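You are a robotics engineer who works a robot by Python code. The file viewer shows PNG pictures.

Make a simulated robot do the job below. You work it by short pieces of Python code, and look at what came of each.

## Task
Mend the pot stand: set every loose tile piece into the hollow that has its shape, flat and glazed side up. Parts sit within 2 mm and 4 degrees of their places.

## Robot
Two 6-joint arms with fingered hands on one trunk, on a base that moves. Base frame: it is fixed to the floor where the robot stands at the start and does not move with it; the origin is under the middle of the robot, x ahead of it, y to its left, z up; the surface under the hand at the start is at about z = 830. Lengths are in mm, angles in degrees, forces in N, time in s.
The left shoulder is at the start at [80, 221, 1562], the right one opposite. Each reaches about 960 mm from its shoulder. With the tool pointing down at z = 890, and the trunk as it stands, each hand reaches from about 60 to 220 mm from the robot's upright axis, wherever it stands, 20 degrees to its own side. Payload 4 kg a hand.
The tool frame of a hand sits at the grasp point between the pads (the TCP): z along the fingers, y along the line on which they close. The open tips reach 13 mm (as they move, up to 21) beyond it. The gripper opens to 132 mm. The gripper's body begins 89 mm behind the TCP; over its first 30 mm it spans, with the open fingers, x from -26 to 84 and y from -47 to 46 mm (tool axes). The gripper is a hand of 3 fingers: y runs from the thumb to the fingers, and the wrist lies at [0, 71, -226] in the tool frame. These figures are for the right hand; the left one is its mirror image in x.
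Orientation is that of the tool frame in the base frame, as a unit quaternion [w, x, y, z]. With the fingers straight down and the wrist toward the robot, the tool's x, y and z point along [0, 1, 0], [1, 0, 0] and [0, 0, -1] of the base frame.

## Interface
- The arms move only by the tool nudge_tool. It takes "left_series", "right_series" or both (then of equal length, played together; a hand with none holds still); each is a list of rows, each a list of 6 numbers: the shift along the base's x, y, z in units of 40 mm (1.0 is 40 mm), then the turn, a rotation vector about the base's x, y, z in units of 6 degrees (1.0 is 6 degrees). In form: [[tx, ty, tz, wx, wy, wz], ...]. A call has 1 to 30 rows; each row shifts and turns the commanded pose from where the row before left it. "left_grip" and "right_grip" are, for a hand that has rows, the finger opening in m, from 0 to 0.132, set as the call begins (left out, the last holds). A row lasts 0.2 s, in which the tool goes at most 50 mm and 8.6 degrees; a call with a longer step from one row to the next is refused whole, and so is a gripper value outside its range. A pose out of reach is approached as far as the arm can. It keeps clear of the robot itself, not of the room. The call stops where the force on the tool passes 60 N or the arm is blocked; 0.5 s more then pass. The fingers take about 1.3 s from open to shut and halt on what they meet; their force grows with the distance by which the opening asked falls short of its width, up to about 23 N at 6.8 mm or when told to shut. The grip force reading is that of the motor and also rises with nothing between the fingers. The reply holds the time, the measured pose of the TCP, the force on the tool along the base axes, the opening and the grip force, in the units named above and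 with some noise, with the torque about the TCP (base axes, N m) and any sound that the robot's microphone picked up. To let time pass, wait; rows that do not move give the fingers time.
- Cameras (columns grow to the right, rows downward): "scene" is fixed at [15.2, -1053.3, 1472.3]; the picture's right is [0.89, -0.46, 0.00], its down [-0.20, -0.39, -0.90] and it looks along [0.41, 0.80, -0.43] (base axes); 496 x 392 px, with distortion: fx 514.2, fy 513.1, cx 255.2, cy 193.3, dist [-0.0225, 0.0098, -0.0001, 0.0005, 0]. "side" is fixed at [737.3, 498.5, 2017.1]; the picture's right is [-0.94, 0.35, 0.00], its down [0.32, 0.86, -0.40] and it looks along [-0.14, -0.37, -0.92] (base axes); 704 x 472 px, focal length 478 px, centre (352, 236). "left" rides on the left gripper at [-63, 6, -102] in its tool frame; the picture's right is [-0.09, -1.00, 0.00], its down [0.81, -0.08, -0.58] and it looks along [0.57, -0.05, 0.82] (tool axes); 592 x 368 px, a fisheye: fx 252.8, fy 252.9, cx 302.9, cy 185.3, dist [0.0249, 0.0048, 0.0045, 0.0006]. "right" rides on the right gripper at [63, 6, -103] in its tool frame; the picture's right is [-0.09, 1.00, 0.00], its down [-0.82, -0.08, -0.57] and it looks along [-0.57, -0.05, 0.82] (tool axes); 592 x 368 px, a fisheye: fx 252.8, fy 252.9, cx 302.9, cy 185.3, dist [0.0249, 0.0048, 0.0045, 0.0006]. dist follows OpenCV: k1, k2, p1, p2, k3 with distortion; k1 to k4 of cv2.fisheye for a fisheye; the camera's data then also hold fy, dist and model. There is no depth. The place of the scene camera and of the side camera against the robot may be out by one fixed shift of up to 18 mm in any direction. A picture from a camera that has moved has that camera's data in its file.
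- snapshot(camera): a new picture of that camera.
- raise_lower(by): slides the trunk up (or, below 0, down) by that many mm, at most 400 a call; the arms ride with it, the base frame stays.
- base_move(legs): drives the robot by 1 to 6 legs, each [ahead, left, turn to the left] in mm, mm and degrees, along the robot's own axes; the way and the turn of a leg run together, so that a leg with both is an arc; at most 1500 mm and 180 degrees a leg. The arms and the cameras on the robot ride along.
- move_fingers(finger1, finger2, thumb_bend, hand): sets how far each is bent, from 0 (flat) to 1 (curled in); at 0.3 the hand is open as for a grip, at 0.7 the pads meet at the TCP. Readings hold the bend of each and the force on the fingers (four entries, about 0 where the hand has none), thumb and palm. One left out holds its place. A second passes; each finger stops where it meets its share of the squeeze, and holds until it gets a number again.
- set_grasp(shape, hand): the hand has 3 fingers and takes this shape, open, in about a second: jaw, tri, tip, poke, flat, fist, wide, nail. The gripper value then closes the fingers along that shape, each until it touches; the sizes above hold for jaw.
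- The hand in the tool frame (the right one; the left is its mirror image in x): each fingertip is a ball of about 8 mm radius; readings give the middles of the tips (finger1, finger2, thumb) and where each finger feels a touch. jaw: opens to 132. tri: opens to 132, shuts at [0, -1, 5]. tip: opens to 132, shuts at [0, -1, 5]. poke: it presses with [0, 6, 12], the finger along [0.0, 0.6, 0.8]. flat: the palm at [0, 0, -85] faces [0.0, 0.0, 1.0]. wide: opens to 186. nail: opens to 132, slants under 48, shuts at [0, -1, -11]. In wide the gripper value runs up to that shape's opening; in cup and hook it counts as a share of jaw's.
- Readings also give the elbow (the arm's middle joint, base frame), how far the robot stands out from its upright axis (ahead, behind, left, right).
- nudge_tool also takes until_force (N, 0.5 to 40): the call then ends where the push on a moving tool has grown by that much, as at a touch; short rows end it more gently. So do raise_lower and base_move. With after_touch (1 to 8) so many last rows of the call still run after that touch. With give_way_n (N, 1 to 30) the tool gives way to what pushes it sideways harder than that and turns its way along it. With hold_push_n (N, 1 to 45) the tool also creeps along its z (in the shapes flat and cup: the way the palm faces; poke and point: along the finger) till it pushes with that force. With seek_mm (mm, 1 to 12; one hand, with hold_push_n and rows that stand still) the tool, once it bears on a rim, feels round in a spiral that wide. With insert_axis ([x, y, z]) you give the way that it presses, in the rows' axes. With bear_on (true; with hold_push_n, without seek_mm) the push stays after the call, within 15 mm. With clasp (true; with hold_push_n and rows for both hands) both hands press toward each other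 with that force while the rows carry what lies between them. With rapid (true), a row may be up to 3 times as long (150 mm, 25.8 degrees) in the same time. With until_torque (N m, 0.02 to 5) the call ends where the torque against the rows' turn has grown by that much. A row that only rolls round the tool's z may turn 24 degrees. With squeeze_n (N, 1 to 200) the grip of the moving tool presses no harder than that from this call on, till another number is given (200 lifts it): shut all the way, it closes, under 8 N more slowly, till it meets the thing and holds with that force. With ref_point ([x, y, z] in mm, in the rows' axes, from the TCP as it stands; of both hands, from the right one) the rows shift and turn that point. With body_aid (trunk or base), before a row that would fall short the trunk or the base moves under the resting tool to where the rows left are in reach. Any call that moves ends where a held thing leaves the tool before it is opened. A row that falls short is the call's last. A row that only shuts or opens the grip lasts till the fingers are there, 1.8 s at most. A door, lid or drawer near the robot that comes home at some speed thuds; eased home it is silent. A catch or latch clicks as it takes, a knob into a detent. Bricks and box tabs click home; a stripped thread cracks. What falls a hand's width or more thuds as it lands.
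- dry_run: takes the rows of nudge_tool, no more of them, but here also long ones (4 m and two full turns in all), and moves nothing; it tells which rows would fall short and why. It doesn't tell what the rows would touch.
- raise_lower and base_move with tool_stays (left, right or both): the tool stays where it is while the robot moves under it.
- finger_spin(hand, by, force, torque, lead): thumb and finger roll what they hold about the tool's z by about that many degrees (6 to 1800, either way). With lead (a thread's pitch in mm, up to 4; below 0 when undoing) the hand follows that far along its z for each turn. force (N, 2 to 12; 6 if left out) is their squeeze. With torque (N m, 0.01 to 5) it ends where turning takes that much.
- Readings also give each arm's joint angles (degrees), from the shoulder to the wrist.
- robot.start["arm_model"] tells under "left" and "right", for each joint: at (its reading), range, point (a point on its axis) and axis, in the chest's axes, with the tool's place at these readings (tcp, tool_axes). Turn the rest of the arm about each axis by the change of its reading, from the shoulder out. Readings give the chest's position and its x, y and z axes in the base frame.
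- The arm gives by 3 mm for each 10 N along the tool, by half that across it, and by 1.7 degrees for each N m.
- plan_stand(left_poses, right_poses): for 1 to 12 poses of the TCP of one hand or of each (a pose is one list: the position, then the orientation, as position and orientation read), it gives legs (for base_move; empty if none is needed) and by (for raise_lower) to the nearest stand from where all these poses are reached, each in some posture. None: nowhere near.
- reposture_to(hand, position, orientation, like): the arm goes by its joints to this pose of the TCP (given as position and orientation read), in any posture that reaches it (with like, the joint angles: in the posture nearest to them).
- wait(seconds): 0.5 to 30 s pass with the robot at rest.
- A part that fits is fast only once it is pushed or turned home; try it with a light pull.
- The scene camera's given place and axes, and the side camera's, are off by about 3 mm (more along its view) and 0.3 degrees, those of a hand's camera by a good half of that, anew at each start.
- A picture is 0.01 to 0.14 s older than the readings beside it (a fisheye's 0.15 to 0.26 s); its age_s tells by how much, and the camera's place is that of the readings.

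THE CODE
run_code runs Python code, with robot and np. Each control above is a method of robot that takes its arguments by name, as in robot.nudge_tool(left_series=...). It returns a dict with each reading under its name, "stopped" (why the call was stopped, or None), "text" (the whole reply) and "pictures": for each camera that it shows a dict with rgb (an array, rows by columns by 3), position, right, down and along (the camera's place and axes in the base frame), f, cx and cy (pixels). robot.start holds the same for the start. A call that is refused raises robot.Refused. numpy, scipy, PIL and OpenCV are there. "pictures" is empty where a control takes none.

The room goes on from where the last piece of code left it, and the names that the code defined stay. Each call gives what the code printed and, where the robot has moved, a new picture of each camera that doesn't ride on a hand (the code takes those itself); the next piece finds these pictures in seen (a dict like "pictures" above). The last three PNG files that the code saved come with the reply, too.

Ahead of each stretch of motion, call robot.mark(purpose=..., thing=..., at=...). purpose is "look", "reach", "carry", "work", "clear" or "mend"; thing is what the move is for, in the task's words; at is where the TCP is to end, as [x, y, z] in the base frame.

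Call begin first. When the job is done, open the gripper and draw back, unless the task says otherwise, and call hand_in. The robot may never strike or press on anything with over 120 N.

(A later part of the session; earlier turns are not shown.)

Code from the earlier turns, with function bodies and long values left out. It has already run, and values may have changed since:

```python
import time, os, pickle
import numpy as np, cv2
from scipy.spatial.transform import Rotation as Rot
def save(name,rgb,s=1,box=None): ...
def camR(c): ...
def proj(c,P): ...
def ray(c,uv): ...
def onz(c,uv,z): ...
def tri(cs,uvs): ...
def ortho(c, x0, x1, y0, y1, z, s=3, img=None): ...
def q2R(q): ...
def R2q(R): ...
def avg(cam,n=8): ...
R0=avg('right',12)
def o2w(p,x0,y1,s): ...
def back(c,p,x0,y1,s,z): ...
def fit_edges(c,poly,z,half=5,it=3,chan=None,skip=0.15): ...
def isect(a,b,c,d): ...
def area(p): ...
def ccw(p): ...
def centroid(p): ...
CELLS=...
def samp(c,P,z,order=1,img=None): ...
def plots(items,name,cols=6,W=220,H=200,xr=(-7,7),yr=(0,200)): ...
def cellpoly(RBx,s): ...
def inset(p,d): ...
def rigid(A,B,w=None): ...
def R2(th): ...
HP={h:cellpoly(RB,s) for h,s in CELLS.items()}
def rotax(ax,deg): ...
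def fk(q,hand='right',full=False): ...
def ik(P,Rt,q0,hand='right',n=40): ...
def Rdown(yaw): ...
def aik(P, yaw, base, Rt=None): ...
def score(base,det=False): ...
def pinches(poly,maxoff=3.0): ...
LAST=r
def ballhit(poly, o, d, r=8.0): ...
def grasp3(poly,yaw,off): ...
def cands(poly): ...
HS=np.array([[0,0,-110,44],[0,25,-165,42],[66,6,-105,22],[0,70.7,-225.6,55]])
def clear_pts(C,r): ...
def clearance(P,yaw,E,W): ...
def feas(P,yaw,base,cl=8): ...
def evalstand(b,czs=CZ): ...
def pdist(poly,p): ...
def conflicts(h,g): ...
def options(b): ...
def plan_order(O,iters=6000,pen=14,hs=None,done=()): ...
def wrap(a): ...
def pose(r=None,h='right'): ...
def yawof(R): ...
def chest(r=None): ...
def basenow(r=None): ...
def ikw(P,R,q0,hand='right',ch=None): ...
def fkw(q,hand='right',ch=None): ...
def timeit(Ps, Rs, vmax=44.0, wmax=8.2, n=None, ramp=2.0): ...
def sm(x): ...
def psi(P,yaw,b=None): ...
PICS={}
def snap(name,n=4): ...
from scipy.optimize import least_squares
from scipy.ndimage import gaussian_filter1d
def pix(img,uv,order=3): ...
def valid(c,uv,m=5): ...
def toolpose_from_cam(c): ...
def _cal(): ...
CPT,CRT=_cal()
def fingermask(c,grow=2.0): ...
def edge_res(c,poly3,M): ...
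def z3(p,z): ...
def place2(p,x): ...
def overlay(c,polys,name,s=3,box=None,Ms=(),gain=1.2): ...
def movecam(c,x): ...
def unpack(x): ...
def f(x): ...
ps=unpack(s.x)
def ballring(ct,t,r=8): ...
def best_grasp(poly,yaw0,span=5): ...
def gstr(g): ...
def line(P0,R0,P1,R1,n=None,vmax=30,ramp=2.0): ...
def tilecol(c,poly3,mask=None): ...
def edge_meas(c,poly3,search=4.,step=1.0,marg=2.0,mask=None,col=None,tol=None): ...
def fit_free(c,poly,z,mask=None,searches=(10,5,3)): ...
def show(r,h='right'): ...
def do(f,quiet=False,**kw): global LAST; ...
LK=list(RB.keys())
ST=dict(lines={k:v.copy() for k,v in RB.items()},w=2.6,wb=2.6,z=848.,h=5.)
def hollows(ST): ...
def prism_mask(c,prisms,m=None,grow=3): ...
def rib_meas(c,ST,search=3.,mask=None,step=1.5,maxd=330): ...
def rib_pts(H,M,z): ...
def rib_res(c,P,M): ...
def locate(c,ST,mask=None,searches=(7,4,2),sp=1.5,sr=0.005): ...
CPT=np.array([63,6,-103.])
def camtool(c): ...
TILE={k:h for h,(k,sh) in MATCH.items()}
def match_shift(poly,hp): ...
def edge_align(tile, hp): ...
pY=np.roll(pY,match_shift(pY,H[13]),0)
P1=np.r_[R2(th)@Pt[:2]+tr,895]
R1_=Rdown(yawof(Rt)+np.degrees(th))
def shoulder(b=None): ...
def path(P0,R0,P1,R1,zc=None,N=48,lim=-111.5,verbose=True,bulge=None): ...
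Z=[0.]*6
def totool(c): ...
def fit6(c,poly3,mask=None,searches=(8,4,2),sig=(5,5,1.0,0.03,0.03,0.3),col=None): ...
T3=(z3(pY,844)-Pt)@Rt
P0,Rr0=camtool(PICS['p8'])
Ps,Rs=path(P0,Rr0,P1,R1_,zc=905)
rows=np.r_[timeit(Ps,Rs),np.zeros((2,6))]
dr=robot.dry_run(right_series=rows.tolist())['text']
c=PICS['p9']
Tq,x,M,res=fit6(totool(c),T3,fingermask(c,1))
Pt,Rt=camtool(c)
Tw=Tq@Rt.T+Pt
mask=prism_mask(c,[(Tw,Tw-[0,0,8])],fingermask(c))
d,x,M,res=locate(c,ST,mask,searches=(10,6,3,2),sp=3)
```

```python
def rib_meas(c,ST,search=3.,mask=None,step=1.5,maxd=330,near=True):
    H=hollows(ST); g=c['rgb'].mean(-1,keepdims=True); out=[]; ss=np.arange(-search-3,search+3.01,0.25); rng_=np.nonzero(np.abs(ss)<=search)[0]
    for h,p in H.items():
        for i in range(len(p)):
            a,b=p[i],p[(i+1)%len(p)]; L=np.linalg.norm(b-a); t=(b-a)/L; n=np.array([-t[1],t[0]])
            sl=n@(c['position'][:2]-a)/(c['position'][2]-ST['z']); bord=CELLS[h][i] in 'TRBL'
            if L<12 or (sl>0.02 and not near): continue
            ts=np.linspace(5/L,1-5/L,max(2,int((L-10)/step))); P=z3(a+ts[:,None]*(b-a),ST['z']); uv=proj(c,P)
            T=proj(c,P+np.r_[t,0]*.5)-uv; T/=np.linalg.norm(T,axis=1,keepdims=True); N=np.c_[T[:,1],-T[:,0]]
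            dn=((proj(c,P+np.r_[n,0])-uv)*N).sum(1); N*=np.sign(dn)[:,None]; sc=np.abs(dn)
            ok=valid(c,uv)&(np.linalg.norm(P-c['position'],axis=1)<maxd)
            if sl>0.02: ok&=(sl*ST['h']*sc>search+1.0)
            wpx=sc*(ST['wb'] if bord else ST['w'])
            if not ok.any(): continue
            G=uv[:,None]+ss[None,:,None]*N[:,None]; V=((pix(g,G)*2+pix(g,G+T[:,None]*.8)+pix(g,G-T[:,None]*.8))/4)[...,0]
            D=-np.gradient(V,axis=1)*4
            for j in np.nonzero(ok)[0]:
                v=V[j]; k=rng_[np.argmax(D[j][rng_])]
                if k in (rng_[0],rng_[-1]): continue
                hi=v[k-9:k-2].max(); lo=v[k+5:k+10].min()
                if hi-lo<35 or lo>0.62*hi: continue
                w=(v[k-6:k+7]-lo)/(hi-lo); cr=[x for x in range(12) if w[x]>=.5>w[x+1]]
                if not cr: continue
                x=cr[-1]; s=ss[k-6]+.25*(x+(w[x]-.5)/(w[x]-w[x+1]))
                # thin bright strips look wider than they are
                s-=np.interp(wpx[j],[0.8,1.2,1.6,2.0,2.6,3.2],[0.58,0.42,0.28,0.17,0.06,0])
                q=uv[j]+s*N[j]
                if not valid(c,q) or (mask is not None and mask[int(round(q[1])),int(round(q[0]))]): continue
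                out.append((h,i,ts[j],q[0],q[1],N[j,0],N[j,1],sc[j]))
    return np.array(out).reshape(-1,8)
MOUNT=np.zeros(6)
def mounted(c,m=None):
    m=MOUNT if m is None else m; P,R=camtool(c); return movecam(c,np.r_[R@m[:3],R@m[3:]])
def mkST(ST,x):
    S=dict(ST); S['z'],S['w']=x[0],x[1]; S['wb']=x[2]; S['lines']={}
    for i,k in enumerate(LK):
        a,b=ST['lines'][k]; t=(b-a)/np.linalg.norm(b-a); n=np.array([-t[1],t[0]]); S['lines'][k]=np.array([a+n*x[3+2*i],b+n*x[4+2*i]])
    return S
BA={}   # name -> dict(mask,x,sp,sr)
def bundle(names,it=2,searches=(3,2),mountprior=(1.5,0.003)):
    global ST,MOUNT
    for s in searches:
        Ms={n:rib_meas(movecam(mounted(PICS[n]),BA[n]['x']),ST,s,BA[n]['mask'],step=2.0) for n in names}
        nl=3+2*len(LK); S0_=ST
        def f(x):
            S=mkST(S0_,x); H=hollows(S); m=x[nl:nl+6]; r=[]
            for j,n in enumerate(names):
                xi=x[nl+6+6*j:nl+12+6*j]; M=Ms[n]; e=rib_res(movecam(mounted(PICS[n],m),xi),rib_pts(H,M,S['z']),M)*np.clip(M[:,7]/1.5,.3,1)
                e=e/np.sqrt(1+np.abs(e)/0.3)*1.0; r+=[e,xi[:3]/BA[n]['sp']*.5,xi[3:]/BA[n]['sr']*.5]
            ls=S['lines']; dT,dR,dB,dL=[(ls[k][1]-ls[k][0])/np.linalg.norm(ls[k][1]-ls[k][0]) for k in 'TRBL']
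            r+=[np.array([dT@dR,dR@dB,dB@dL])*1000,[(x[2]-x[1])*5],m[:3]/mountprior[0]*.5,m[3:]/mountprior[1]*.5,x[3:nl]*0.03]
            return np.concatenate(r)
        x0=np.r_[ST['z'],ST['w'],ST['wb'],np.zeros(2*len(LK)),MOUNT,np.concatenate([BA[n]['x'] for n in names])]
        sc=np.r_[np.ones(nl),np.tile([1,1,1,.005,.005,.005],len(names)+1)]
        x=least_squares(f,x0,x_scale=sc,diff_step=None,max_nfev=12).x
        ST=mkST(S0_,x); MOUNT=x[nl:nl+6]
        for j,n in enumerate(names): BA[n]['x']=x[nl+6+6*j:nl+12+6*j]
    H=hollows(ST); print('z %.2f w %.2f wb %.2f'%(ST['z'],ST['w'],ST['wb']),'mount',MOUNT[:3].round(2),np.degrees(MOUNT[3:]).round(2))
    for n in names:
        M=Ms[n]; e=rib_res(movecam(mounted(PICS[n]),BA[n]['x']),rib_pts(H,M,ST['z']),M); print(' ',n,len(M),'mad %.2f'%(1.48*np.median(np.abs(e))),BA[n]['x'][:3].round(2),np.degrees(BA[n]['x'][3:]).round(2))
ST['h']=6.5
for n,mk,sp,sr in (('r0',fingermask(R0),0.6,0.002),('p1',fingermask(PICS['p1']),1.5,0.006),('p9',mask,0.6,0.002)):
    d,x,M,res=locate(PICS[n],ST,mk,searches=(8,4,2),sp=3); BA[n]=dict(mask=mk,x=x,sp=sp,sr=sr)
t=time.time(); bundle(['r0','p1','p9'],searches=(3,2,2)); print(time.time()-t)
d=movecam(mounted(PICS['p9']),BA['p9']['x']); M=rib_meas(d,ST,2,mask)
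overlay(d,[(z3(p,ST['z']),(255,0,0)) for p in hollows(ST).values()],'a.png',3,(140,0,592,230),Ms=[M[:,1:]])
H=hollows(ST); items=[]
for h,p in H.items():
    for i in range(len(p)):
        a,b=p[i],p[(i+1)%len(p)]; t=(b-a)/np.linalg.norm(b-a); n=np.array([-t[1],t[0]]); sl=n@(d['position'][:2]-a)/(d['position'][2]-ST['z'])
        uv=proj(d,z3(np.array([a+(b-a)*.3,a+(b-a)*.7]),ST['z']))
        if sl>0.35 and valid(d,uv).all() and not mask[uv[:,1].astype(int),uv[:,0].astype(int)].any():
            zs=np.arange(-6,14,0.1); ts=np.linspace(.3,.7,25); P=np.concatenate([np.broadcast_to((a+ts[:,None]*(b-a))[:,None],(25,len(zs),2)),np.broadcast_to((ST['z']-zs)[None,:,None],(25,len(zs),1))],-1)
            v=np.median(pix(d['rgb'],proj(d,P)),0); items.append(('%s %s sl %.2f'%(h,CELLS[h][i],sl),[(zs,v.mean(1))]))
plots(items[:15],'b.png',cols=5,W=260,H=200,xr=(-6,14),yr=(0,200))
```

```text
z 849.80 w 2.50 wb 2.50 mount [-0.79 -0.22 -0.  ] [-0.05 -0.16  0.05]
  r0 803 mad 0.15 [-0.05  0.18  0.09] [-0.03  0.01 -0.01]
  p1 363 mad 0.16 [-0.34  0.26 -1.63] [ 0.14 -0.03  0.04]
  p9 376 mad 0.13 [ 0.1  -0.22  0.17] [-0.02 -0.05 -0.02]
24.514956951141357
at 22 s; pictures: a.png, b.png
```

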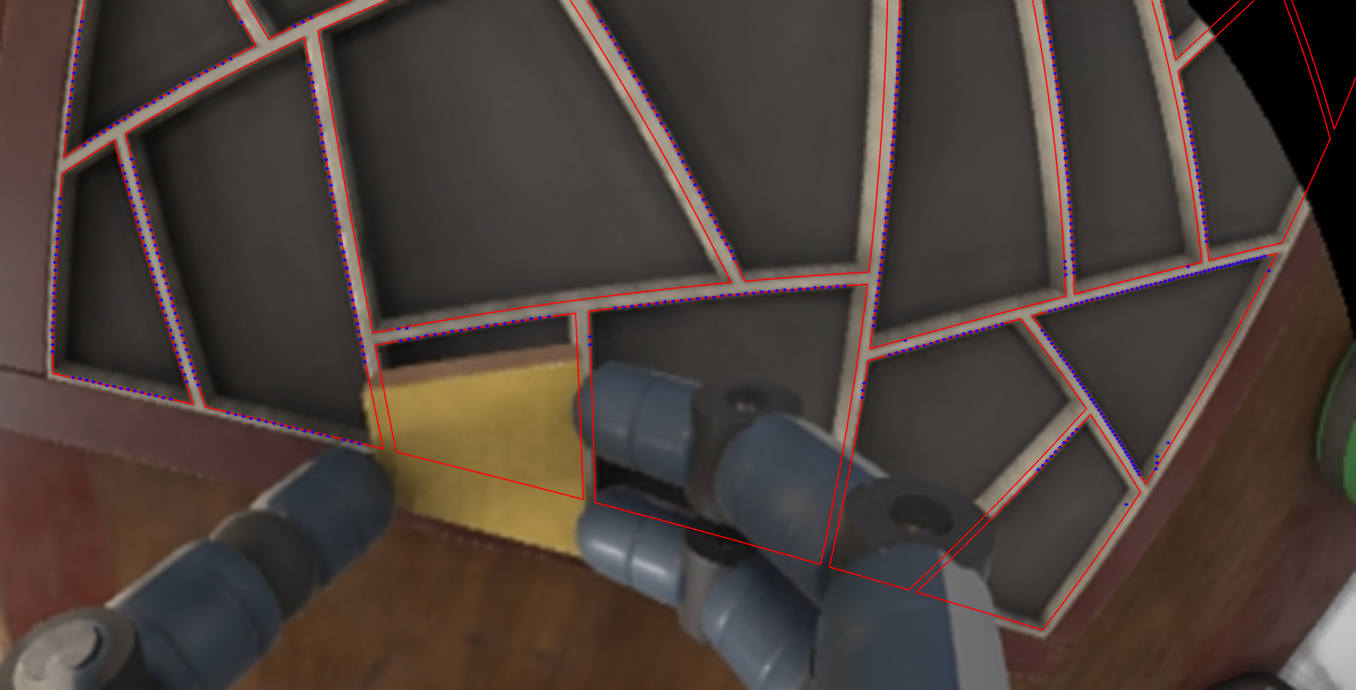

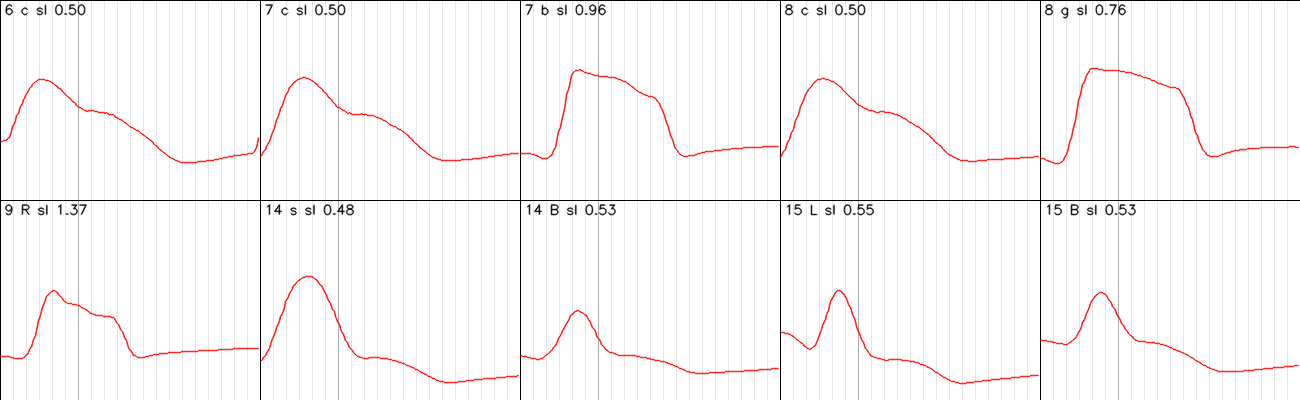

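```python
def rib_meas(c,ST,search=3.,mask=None,step=1.5,maxd=330,near=True):
    H=hollows(ST); g=c['rgb'].mean(-1,keepdims=True); out=[]; ss=np.arange(-search-3,search+3.01,0.25); rng_=np.nonzero(np.abs(ss)<=search)[0]
    for h,p in H.items():
      for i in range(len(p)):
        a,b=p[i],p[(i+1)%len(p)]; L=np.linalg.norm(b-a); t=(b-a)/L; n0=np.array([-t[1],t[0]])
        sl=n0@(c['position'][:2]-a)/(c['position'][2]-ST['z']); bord=CELLS[h][i] in 'TRBL'
        if L<12: continue
        for ty in (0,1,2):
            if ty==1 and (sl<0.3 or search>3.1): continue
            if ty==2 and not bord: continue
            n=-n0 if ty==2 else n0; mg=8 if ty==1 else 5
            if L<2*mg+2: continue
            ts=np.linspace(mg/L,1-mg/L,max(2,int((L-2*mg)/step))); P=z3(a+ts[:,None]*(b-a)+(n*ST['wb'] if ty==2 else 0),ST['z']-(ST['h'] if ty==1 else 0)); uv=proj(c,P)
            T=proj(c,P+np.r_[t,0]*.5)-uv; T/=np.linalg.norm(T,axis=1,keepdims=True); N=np.c_[T[:,1],-T[:,0]]
            dn=((proj(c,P+np.r_[n,0])-uv)*N).sum(1); N*=np.sign(dn)[:,None]; sc=np.abs(dn)
            ok=valid(c,uv)&(np.linalg.norm(P-c['position'],axis=1)<maxd)
            if sl>0.02 and ty<2: ok&=(sl*ST['h']*sc>search+1.0)
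            wpx=sc*(ST['wb'] if bord else ST['w']) if ty!=1 else sc*9
            if not ok.any(): continue
            G=uv[:,None]+ss[None,:,None]*N[:,None]; V=((pix(g,G)*2+pix(g,G+T[:,None]*.8)+pix(g,G-T[:,None]*.8))/4)[...,0]
            D=-np.gradient(V,axis=1)*4
            for j in np.nonzero(ok)[0]:
                v=V[j]; k=rng_[np.argmax(D[j][rng_])]
                if k in (rng_[0],rng_[-1]): continue
                hi=v[k-9:k-2].max(); lo=v[k+5:k+10].min()
                if hi-lo<(35 if ty!=2 else 28) or lo>(0.62,0.55,0.72)[ty]*hi: continue
                w=(v[k-6:k+7]-lo)/(hi-lo); cr=[x for x in range(12) if w[x]>=.5>w[x+1]]
                if not cr: continue
                x=cr[-1]; s=ss[k-6]+.25*(x+(w[x]-.5)/(w[x]-w[x+1]))
                back=np.clip((hi-v[max(k-16,0):k-8].min())/(hi-lo),0,1)
                s-=back*np.interp(wpx[j],[0.8,1.2,1.6,2.0,2.6,3.2],[0.58,0.42,0.28,0.17,0.06,0])
                q=uv[j]+s*N[j]
                if not valid(c,q) or (mask is not None and mask[int(round(q[1])),int(round(q[0]))]): continue
                out.append((h,i,ts[j],q[0],q[1],N[j,0],N[j,1],sc[j]*(1,0.6,0.8)[ty],ty))
    return np.array(out).reshape(-1,9)
def rib_pts(H,M,S):
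    key=(M[:,0]*10+M[:,1]).astype(int); A=np.zeros((220,2)); B=np.zeros((220,2))
    for h,p in H.items(): A[h*10:h*10+len(p)]=p; B[h*10:h*10+len(p)]=np.roll(p,-1,0)
    d=B[key]-A[key]; n=np.c_[d[:,1],-d[:,0]]/np.linalg.norm(d,axis=1,keepdims=True)
    return np.c_[A[key]+M[:,2:3]*d+n*S['wb']*(M[:,8:9]==2),S['z']-S['h']*(M[:,8]==1)]
def locate(c,ST,mask=None,searches=(7,4,2),sp=1.0,sr=0.003,x=None):
    x=np.zeros(6) if x is None else x; H=hollows(ST)
    for s in searches:
        M=rib_meas(movecam(c,x),ST,s,mask); P=rib_pts(H,M,ST); wt=np.clip(M[:,7]/1.5,0.3,1)
        x=least_squares(lambda x:np.r_[rib_res(movecam(c,x),P,M)*wt,x[:3]/sp*.5,x[3:]/sr*.5],x,loss='cauchy',f_scale=s/5,x_scale=[1,1,1,.01,.01,.01]).x
    d=movecam(c,x); return d,x,M,rib_res(d,P,M)
def mkST(ST,x):
    S=dict(ST); S['z'],S['w'],S['wb'],S['h']=x[:4]; S['lines']={}
    for i,k in enumerate(LK):
        a,b=ST['lines'][k]; t=(b-a)/np.linalg.norm(b-a); n=np.array([-t[1],t[0]]); S['lines'][k]=np.array([a+n*x[4+2*i],b+n*x[5+2*i]])
    return S
def bundle(names,searches=(3,2),mountprior=(1.5,0.003),verbose=True):
    global ST,MOUNT
    for s in searches:
        Ms={n:rib_meas(movecam(mounted(PICS[n]),BA[n]['x']),ST,s,BA[n]['mask'],step=2.5) for n in names}
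        nl=4+2*len(LK); S0_=ST
        x=np.r_[ST['z'],ST['w'],ST['wb'],ST['h'],np.zeros(2*len(LK)),MOUNT,np.concatenate([BA[n]['x'] for n in names])]
        def one(n,S,H,m,xi):
            M=Ms[n]; return np.r_[rib_res(movecam(mounted(PICS[n],m),xi),rib_pts(H,M,S),M)*np.clip(M[:,7]/1.5,.3,1),xi[:3]/BA[n]['sp']*.5,xi[3:]/BA[n]['sr']*.5]
        def f(x):
            S=mkST(S0_,x); H=hollows(S); m=x[nl:nl+6]; r=[one(n,S,H,m,x[nl+6+6*j:nl+12+6*j]) for j,n in enumerate(names)]
            ls=S['lines']; dT,dR,dB,dL=[(ls[k][1]-ls[k][0])/np.linalg.norm(ls[k][1]-ls[k][0]) for k in 'TRBL']
            return r+[np.r_[np.array([dT@dR,dR@dB,dB@dL])*2000,m[:3]/mountprior[0]*.5,m[3:]/mountprior[1]*.5,x[4:nl]*0.03]]
        sc=np.r_[np.ones(nl),np.tile([1,1,1,.005,.005,.005],len(names)+1)]*0.01
        for it in range(3):
            r=f(x); off=np.r_[0,np.cumsum([len(a) for a in r])]; r0=np.concatenate(r)
            if it==0:
                J=np.zeros((len(r0),len(x)))
                for k in range(nl+6): y=x.copy(); y[k]+=sc[k]; J[:,k]=(np.concatenate(f(y))-r0)/sc[k]
                for k in range(6):
                    y=x.copy(); y[nl+6+k::6]+=sc[nl+6+k]; dr=(np.concatenate(f(y))-r0)/sc[nl+6+k]
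                    for j in range(len(names)): J[off[j]:off[j+1],nl+6+6*j+k]=dr[off[j]:off[j+1]]
            w=1/(1+(r0/(0.15*s+0.05))**2)
            for j in range(len(names)): w[off[j+1]-6:off[j+1]]=1
            w[off[-2]:]=1
            x=x-np.linalg.solve((J*w[:,None]).T@J,(J*w[:,None]).T@r0)
        ST=mkST(S0_,x); MOUNT=x[nl:nl+6]
        for j,n in enumerate(names): BA[n]['x']=x[nl+6+6*j:nl+12+6*j]
    H=hollows(ST); print('z %.2f w %.2f wb %.2f h %.2f'%(ST['z'],ST['w'],ST['wb'],ST['h']),'mount',MOUNT[:3].round(2),np.degrees(MOUNT[3:]).round(2))
    if verbose:
      for n in names:
        M=Ms[n]; e=rib_res(movecam(mounted(PICS[n]),BA[n]['x']),rib_pts(H,M,ST),M); print(' ',n,len(M),'mad %.2f'%(1.48*np.median(np.abs(e))),BA[n]['x'][:3].round(2),np.degrees(BA[n]['x'][3:]).round(2))
# keep the border's inner faces where they are while thinning it
cenS=np.mean([centroid(p) for p in HP.values()],0)
for k in 'TRBL':
    a,b=ST['lines'][k]; t=(b-a)/np.linalg.norm(b-a); n=np.array([-t[1],t[0]]); n*=np.sign(n@(cenS-a)); ST['lines'][k]=ST['lines'][k]+n*(0.4 if k!='R' else -0.8)
ST['wb']=1.5; ST['h']=6.
t=time.time(); bundle(['r0','p1','p9'],searches=(3,3,2,2)); print(time.time()-t)
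d=movecam(mounted(PICS['p9']),BA['p9']['x']); M=rib_meas(d,ST,2,mask)
overlay(d,[(z3(p,ST['z']),(255,0,0)) for p in hollows(ST).values()],'a.png',3,(140,0,592,230),Ms=[M[:,1:]])
H=hollows(ST); th,tr,gp=edge_align(pY,H[13]); print(gp.round(2))
ls=ST['lines']; cn=np.array([isect(*ls[a],*ls[b]) for a,b in ('LT','TR','RB','BL')]); print(np.linalg.norm(np.roll(cn,-1,0)-cn,axis=1))
for k in ('wS','yA','yB','gT','wT'):
    p=ps[k]; hp=H[TILE[k]]; p=np.roll(p,match_shift(p,hp),0); print(k,edge_align(p,hp)[2].round(1).tolist())
```

```text
z 849.24 w 2.65 wb 1.19 h 5.53 mount [-0.52 -0.43 -0.  ] [-0.01 -0.25  0.05]
  r0 770 mad 0.15 [ 0.06  0.28 -0.18] [-0.03 -0.02  0.01]
  p1 368 mad 0.18 [-0.3   0.26 -1.44] [ 0.05  0.   -0.13]
  p9 495 mad 0.16 [-0.01 -0.32  0.41] [-0.08 -0.01 -0.02]
7.179294109344482
[[1.4  1.5 ]
 [1.32 1.52]
 [1.44 1.45]
 [1.52 1.34]]
[267.39784037 207.47635471 267.38968902 207.48414232]
wS [[0.9, 1.0], [1.2, 1.5], [1.1, 1.1], [1.3, 1.2]]
yA [[1.4, 1.5], [1.1, 1.7], [1.8, 1.1], [1.3, 1.5]]
yB [[1.2, 0.9], [1.2, 1.2], [1.2, 0.9], [1.1, 1.3]]
gT [[1.5, 1.6], [1.8, 1.3], [1.3, 1.8]]
wT [[1.1, 1.1], [1.2, 1.1], [1.1, 1.2]]
at 22 s; pictures: a.png
```

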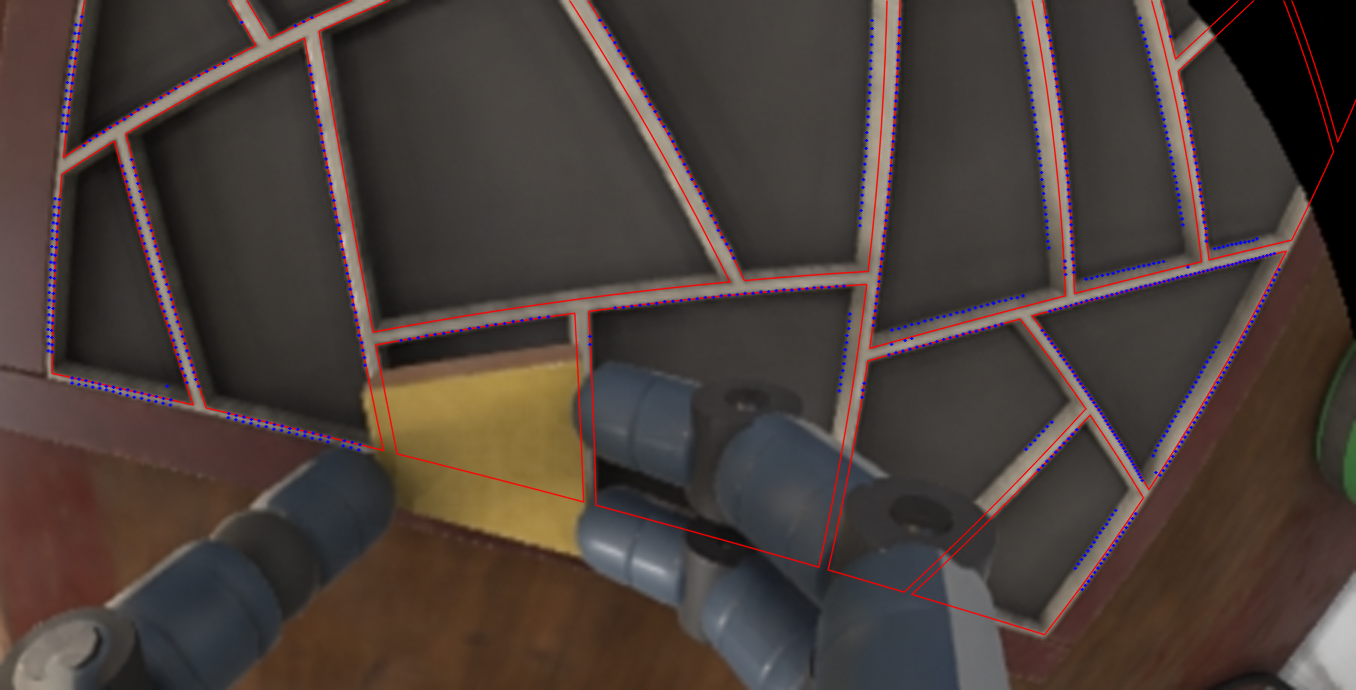

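```python
CL=1.4; PLACED={}; COL={}
def shape(h): return inset(hollows(ST)[h],CL)
def placed_prisms(): 
    return [(z3(p,ST['z']-ST['h']+8),z3(p,ST['z'])) for p in PLACED.values()]
def see_held(name,h,Tprev,sig=(3,3,0.6,0.03,0.03,0.1),draw=True,searches=(6,3,2)):
    c=PICS[name]; fm=fingermask(c,1)
    Tq,x,M,res=fit6(totool(c),Tprev,fm,searches=(6,3,2),sig=sig)
    cm=mounted(c); Pt,Rt=camtool(cm); Tw=Tq@Rt.T+Pt
    mask=prism_mask(cm,[(Tw,Tw-[0,0,8])]+placed_prisms(),fingermask(c))
    d,xc,Mr,rr=locate(cm,ST,mask,searches=searches)
    BA[name]=dict(mask=mask,x=xc,sp=0.6,sr=0.002)
    Pt,Rt=camtool(d); Tw=Tq@Rt.T+Pt
    cen=Tw.mean(0); n=np.linalg.svd(Tw-cen)[2][2]; n*=np.sign(n[2]); Bw=Tw-8*n
    hp=hollows(ST)[h]; th,tr,gp=edge_align(Bw[:,:2],hp); cb=centroid(Bw[:,:2]); dxy=R2(th)@cb+tr-cb
    e=np.roll(hp,-1,0)-hp; e/=np.linalg.norm(e,axis=1,keepdims=True); nn=np.c_[-e[:,1],e[:,0]]
    gnow=np.minimum(((Bw[:,:2]-hp)*nn).sum(1),((np.roll(Bw[:,:2],-1,0)-hp)*nn).sum(1))
    print('in hand d',x[:3].round(2),np.degrees(x[3:]).round(1),'n',np.bincount(M[:,0].astype(int),minlength=len(Tq)),'res %.2f'%res.std(),'ztool %.1f'%Tq[:,2].mean(),'| cam',xc[:3].round(1),np.degrees(xc[3:]).round(2),len(Mr),'mad %.2f'%(1.48*np.median(abs(rr))))
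    print('need dxy',dxy.round(2),'dyaw %.2f'%np.degrees(th),'tilt',np.degrees(n[:2]).round(1),'bottom over ribs',(Bw[:,2]-ST['z']).round(1),'gaps',gnow.round(1),'tcp',Pt.round(1))
    if draw:
        uv=proj(d,Tw.mean(0)); x0=int(np.clip(uv[0]-140,0,312)); y0=int(np.clip(uv[1]-105,0,168))
        overlay(d,[(z3(hp,ST['z']),(255,0,0)),(Tw,(0,255,255))],'a.png',4,(x0,y0,x0+280,y0+200),Ms=[M,Mr[:,1:]])
    return dict(Tq=Tq,Tw=Tw,Bw=Bw,n=n,th=th,dxy=dxy,cb=cb,P=Pt,R=Rt,gap=gnow,cam=d,hb=Bw[:,2].mean()-ST['z'])
def target(s,hb,level=0.0):
    # tool pose that puts the tile centred with its underside hb over the rib tops
    ax=np.cross(s['n'],[0,0,1.]); Rl=Rot.from_rotvec(ax*level).as_matrix(); Rz=rotax([0,0,1],np.degrees(s['th']))@Rl
    c3=np.r_[s['cb'],s['hb']+ST['z']]; return Rz@(s['P']-c3)+np.r_[s['cb']+s['dxy'],ST['z']+hb],Rz@s['R']
sh=shape(13); th,tr,e=rigid(sh,Tq[:,:2]*[1,-1]); print(e)
Tm=np.c_[(sh@R2(th).T+tr)*[1,-1],np.full(4,8.8)]
s=see_held('p9',13,Tm)
Pn,Rn=target(s,3.0); rows=np.r_[line(s['P'],s['R'],Pn,Rn,vmax=8),[Z,Z]]; print(rows.round(3))
r=do(robot.nudge_tool,right_series=rows.tolist())
snap('p10',6); s=see_held('p10',13,s['Tq'])
```

```text
0.12052378552694906
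in hand d [-0.05 -0.03  0.39] [-0.5 -0.1 -0.1] n [30  9 28  9] res 0.20 ztool 9.2 | cam [-0.  -0.2  0.4] [-0.11 -0.01 -0.02] 833 mad 0.16
need dxy [ 0.77 -1.78] dyaw 0.80 tilt [-0.3  0.3] bottom over ribs [17.6 17.5 17.7 17.9] gaps [-0.8  1.1  2.8  1.4] tcp [ 530.6 -358.7  884.1]
[[ 0.003 -0.006 -0.05   0.     0.     0.018]
 [ 0.008 -0.016 -0.133  0.    -0.     0.049]
 [ 0.008 -0.016 -0.133  0.     0.     0.049]
 [ 0.003 -0.006 -0.05  -0.     0.     0.018]
 [ 0.     0.     0.     0.     0.     0.   ]
 [ 0.     0.     0.     0.     0.     0.   ]]
t 23.5 stop None p [530.6, -358.7, 871.1] q [-0.003, 0.589, 0.808, -0.001] F [0.5, 0.2, 0.0] w 31.0 gf 6.4
  tips [[12.2, 22.7, 5.8], [-11.6, 23.0, 4.9], [-0.1, -24.2, 4.1]] ff [2.7, 2.7, 0.1, 0.1, 4.9, 0.1] touch [[12.2, 16.7, 6.7], [-11.2, 17.1, 6.0], [-0.5, -18.3, 6.9]] chest 1472.1
in hand d [ 1.08 -0.22 -2.23] [-1.2  2.4 -0.5] n [30  8 28 11] res 0.41 ztool 7.0 | cam [-0.2  1.4 -1.1] [-0.08  0.03  0.04] 820 mad 0.17
need dxy [ 1.37 -3.42] dyaw -0.66 tilt [-0.5 -2.5] bottom over ribs [7.3 6.4 5.6 5.8] gaps [-2.5  1.   4.5  1.4] tcp [ 530.6 -358.4  870.5]
at 24 s; pictures: scene, side, a.png
```

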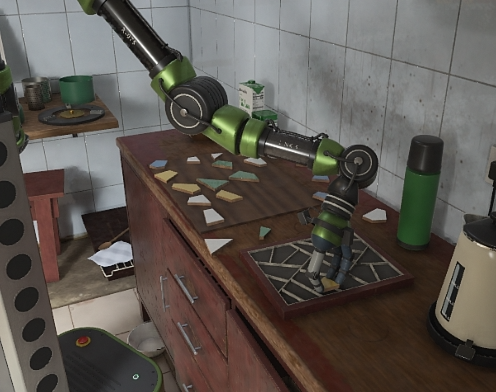

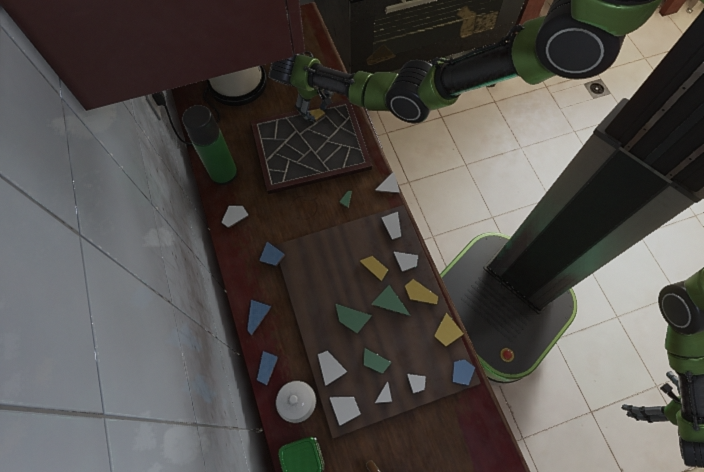

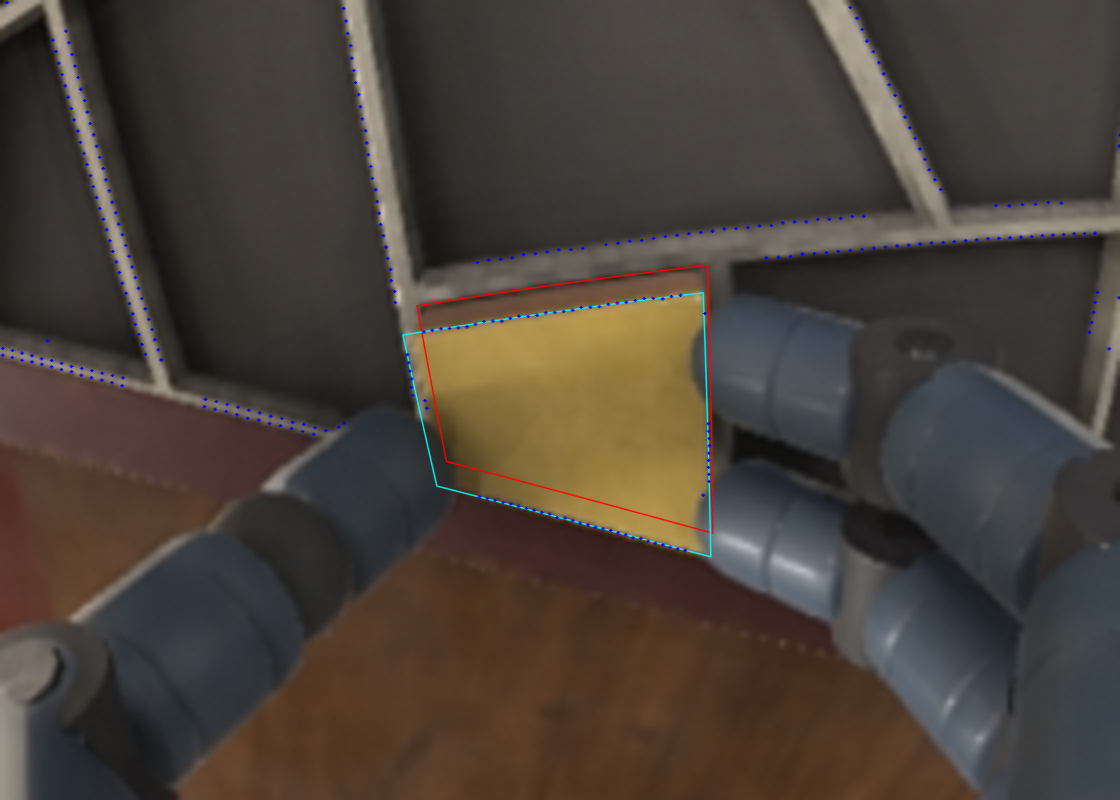

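```python
YCC=np.array([[.299,.587,.114],[-.169,-.331,.5],[.5,-.419,-.081]])
def edge_meas(c,poly3,search=4.,step=1.0,marg=2.0,mask=None,col=None,tol=None):
    n=len(poly3); out=[]; cen=proj(c,poly3.mean(0))
    col=tilecol(c,poly3,mask) if col is None else col
    y=YCC@col; colored=np.hypot(y[1],y[2])>0.075*y[0]
    Wm=np.diag([1.1,3.2,3.2] if colored else [1.7,2.5,2.5])@YCC
    if 'ycc' not in c or c['ycc'][0]!=colored or c['ycc'][2] is not c['rgb']: c['ycc']=(colored,(c['rgb']@Wm.T).astype(np.float32),c['rgb'])
    img=c['ycc'][1]; col=Wm@col; cu=col/np.linalg.norm(col)
    ss=np.arange(-search-3,search+3.01,0.25); rng_=np.nonzero(np.abs(ss)<=search)[0]
    for i in range(n):
        a,b=poly3[i],poly3[(i+1)%n]; L=np.linalg.norm(b-a); m=min(marg+search*0.3,0.3*L)
        ts=np.linspace(m/L,1-m/L,max(4,int((L-2*m)/step)))
        P=a+ts[:,None]*(b-a); uv=proj(c,P); T=proj(c,P+(b-a)/L*0.5)-uv; T/=np.linalg.norm(T,axis=1,keepdims=True)
        N=np.c_[T[:,1],-T[:,0]]; N*=np.sign(((uv-cen)*N).sum(1).mean())
        G=uv[:,None]+ss[None,:,None]*N[:,None]
        V=(pix(img,G)*2+pix(img,G+T[:,None]*0.8)+pix(img,G-T[:,None]*0.8))/4
        for j in range(len(ts)):
            v=V[j]; cin=v[:4].mean(0); k_=cin@cu/np.linalg.norm(col)
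            if not 0.6<k_<1.7 or np.linalg.norm(cin-(cin@cu)*cu)>0.3*np.linalg.norm(col): continue
            dist=np.linalg.norm(v-cin,axis=1); g=np.gradient(gaussian_filter1d(dist,2))*4
            gm=g[rng_].max()
            if gm<6: continue
            pk=[k for k in rng_ if g[k]>=g[k-1] and g[k]>g[k+1] and g[k]>0.4*gm]
            if not pk: continue
            k=pk[0]; vi=v[max(k-9,0):k-6].mean(0); vo=v[k+7:k+10].mean(0); d=vi-vo; con=np.linalg.norm(d)
            if con<20: continue
            w=((v[k-7:k+8]-vo)@d)/(d@d); cr=[x for x in range(14) if w[x]>=.5>w[x+1]]
            if not cr: continue
            x=min(cr,key=lambda x:abs(x-7)); s=ss[k-7]+0.25*(x+(w[x]-.5)/(w[x]-w[x+1])); q=uv[j]+s*N[j]
            if not valid(c,q): continue
            if mask is not None and mask[int(round(q[1])),int(round(q[0]))]: continue
            out.append((i,ts[j],q[0],q[1],N[j,0],N[j,1],min(1,con/90),*vi))
    return np.array(out).reshape(-1,10)
def fit6(c,poly3,mask=None,searches=(8,4,2),sig=(5,5,1.0,0.03,0.03,0.3),col=None):
    # the z parameter slides along the line of sight, so that its prior doesn't fight the edges
    cen=poly3.mean(0); x=np.zeros(6); sig=np.array(sig)
    mv=lambda x:(poly3-cen)@Rot.from_rotvec(x[3:]).as_matrix().T+cen+x[:3]
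    for s in searches:
        M=edge_meas(c,mv(x),s,mask=mask,col=col); cnt=np.bincount(M[:,0].astype(int),minlength=len(poly3))
        w0=M[:,6]*np.sqrt(np.minimum(1,12/np.maximum(cnt,1)))[M[:,0].astype(int)]; w=w0
        for it in range(4):
            x=least_squares(lambda x:np.r_[edge_res(c,mv(x),M)*w,x/sig*0.6],x,x_scale=[1,1,1,.02,.02,.02]).x
            w=w0/np.sqrt(1+(edge_res(c,mv(x),M)/(s/5))**2)
    return mv(x),x,M,edge_res(c,mv(x),M)
for pk in ('p5','p6','p7','p8','p9','p10'):
    c=totool(PICS[pk]); q,x,M,res=fit6(c,Tm,fingermask(c,1),sig=(5,5,3,0.02,0.02,0.3)); print(pk,q.mean(0).round(2),np.degrees(x[3:]).round(2),np.bincount(M[:,0].astype(int)),res.std().round(2),[round(res[M[:,0]==i].mean(),2) for i in range(4)])
s=see_held('p9',13,Tm,draw=False)
s=see_held('p10',13,s['Tq'],sig=(1,1,0.2,0.005,0.005,0.03))
```

```text
p5 [ 3.73 -0.74  8.31] [ 0.44  0.2  -0.67] [30 16 32 32] 0.14 [np.float64(-0.01), np.float64(-0.0), np.float64(-0.0), np.float64(-0.0)]
p6 [ 3.68 -0.35  8.21] [ 0.22  0.25 -0.82] [30 16 32 32] 0.13 [np.float64(-0.0), np.float64(-0.0), np.float64(0.0), np.float64(-0.01)]
p7 [ 4.49 -1.62  8.77] [-0.08  0.06 -0.73] [30 10 31 15] 0.23 [np.float64(-0.03), np.float64(0.01), np.float64(0.0), np.float64(0.11)]
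p8 [ 4.33 -0.96  8.8 ] [-0.24 -0.11 -0.29] [28 11 32 10] 0.32 [np.float64(-0.2), np.float64(0.15), np.float64(-0.01), np.float64(0.05)]
p9 [ 4.8  -1.02  9.07] [-0.02  0.    0.24] [30 10 29 10] 0.15 [np.float64(0.02), np.float64(0.05), np.float64(0.03), np.float64(0.02)]
p10 [ 4.94 -1.02  8.72] [-0.16  0.13 -0.01] [30  9 29 11] 0.28 [np.float64(0.01), np.float64(0.02), np.float64(0.03), np.float64(0.12)]
in hand d [0.08 0.05 0.14] [-0.   0.1  0.3] n [30 10 30 10] res 0.17 ztool 8.9 | cam [-0.  -0.2  0.4] [-0.11 -0.01 -0.02] 833 mad 0.16
need dxy [ 0.81 -1.93] dyaw 1.19 tilt [0.2 0.2] bottom over ribs [17.8 18.  18.  17.9] gaps [-1.1  1.1  2.8  1.3] tcp [ 530.6 -358.7  884.1]
in hand d [-0.01  0.01 -0.04] [-0.  -0.  -0.3] n [30  9 29 11] res 0.28 ztool 8.9 | cam [-0.2  1.4 -1.1] [-0.08  0.03  0.04] 821 mad 0.17
need dxy [ 0.93 -2.21] dyaw -0.10 tilt [0.4 0.1] bottom over ribs [4.2 4.5 4.4 4.2] gaps [-1.   1.2  3.5  1.6] tcp [ 530.6 -358.4  870.5]
at 24 s; pictures: a.png
```

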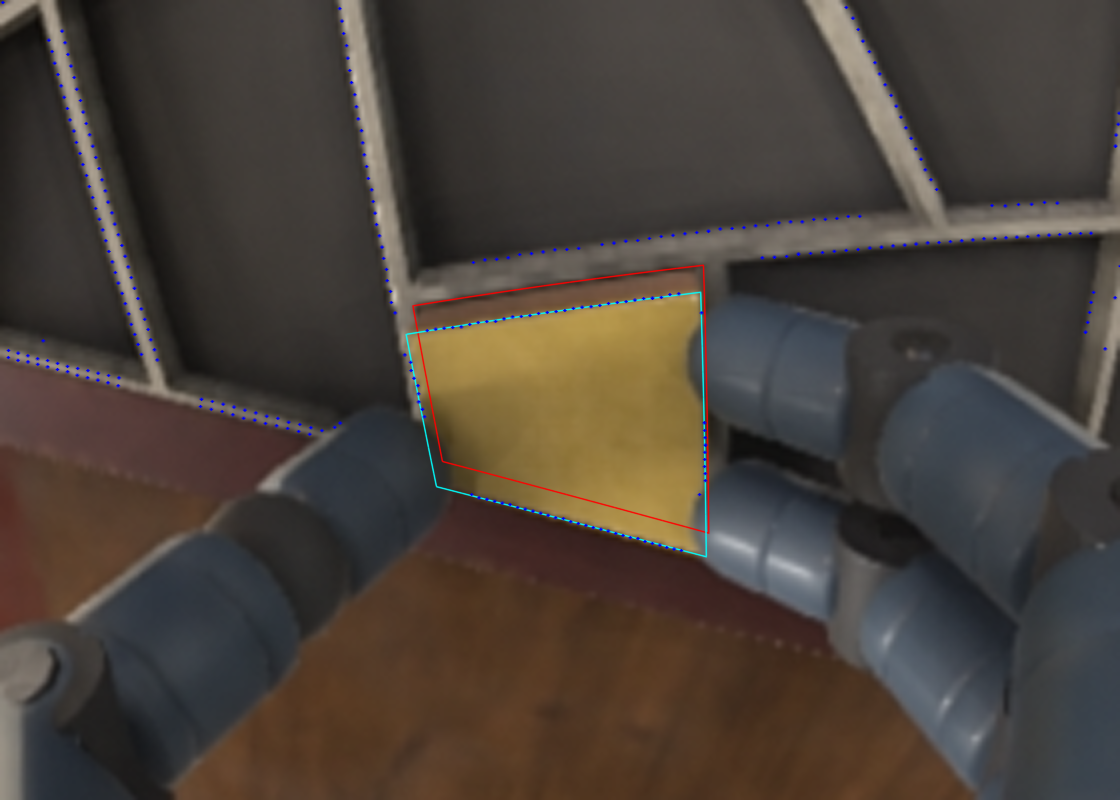

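```python
Pn,Rn=target(s,1.8); rows=np.r_[line(s['P'],s['R'],Pn,Rn,n=2),[Z,Z,Z]]; print((rows.sum(0)*[40,40,40,6,6,6]).round(2))
r=do(robot.nudge_tool,right_series=rows.tolist())
snap('p11',6); s=see_held('p11',13,s['Tq'],sig=(1,1,0.2,0.005,0.005,0.03))
for k in ('p9','p10','p11'): print(PICS[k]['read']['right_joint angles'],camtool(PICS[k])[0].round(1),PICS[k]['read']['right_position'])
```

```text
[ 0.92 -2.21 -2.53  0.   -0.   -0.1 ]
t 24.6 stop None p [531.6, -360.7, 869.3] q [-0.003, 0.589, 0.808, -0.001] F [0.4, 0.8, -0.4] w 31.0 gf 6.2
  tips [[12.2, 22.7, 5.8], [-11.6, 23.0, 4.9], [-0.1, -24.2, 4.1]] ff [2.7, 2.7, 0.0, 0.1, 5.0, 0.0] touch [[11.6, 17.1, 6.2], [-10.6, 16.5, 5.8], [-0.4, -17.9, 6.1]] chest 1472.1
in hand d [0.01 0.07 0.02] [ 0.  -0.   0.3] n [30  9 29 12] res 0.23 ztool 8.9 | cam [ 0.9  1.1 -0.6] [-0.05 -0.08  0.06] 811 mad 0.18
need dxy [-0.33  0.5 ] dyaw 0.19 tilt [0.3 0.2] bottom over ribs [1.6 1.8 1.8 1.6] gaps [1.9 1.5 0.9 1.2] tcp [ 531.7 -361.1  867.9]
[73.2, 33.6, 0.0, 50.9, -36.3, -101.9, -66.4] [ 530.7 -357.2  883.3] [529.2, -358.9, 883.1]
[73.2, 34.8, 0.0, 46.5, -36.3, -98.9, -65.3] [ 530.9 -358.6  871.2] [530.6, -358.7, 871.1]
[73.3, 35.6, 0.0, 44.7, -36.3, -98.0, -64.7] [ 530.8 -361.1  868.1] [531.6, -360.7, 869.3]
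at 25 s; pictures: scene, side, a.png
```

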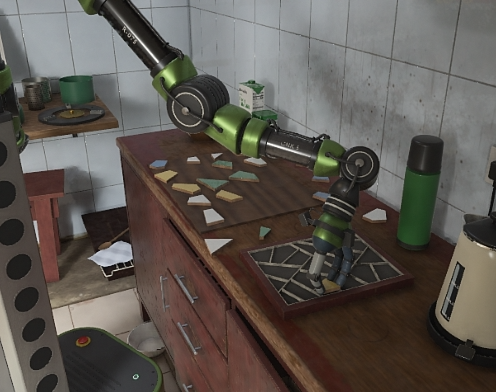

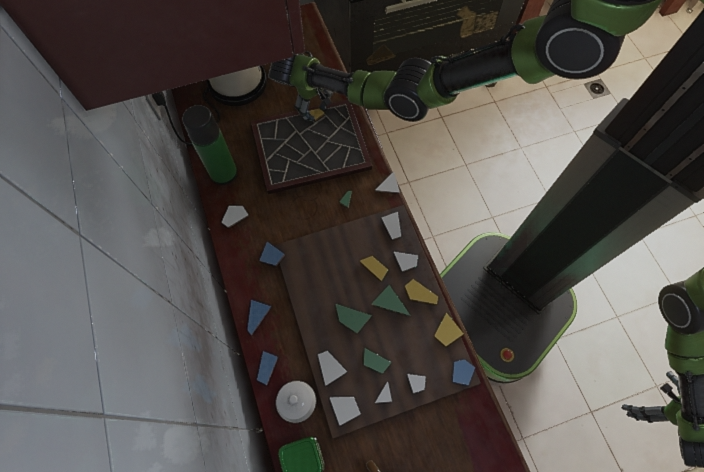

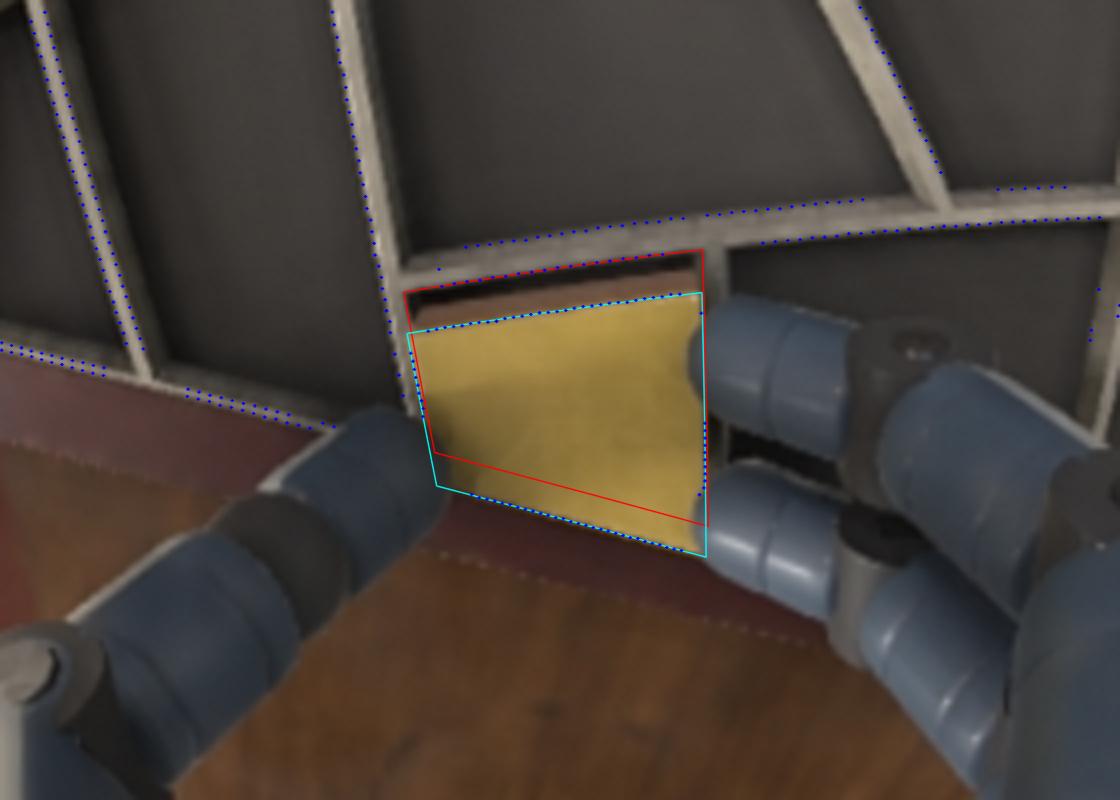

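```python
rows=[[-0.15/40,0.2/40,-1/40,0,0,0]]+[[0,0,-1/40,0,0,0]]*8
r=do(robot.nudge_tool,right_series=rows,until_force=3)
snap('p12',6); s=see_held('p12',13,s['Tq'],sig=(1,1,0.5,0.01,0.01,0.03))
```

```text
t 26.4 stop stopped in row 6 (right hand): the force on the tool changed p [531.0, -362.0, 864.8] q [-0.003, 0.588, 0.809, -0.001] F [-0.7, -0.3, 0.0] w 31.0 gf 6.6
  tips [[12.2, 22.7, 5.8], [-11.6, 23.0, 4.9], [-0.1, -24.2, 4.1]] ff [2.8, 2.9, 0.0, 0.1, 6.1, 0.0] touch [[12.1, 17.0, 5.9], [-11.4, 16.5, 5.9], [-0.7, -18.0, 8.0]] chest 1472.1
in hand d [-0.05  0.02  0.1 ] [ 0.  -0.1 -0.1] n [30 10 29 11] res 0.16 ztool 9.0 | cam [-0.4  3.1  0.5] [-0.16  0.11  0.07] 783 mad 0.18
need dxy [-0.24  0.19] dyaw 0.12 tilt [0.4 0.4] bottom over ribs [-1.6 -1.3 -1.2 -1.4] gaps [1.6 1.6 1.2 1.2] tcp [ 531.7 -360.7  864.9]
at 26 s; pictures: scene, side, a.png
```

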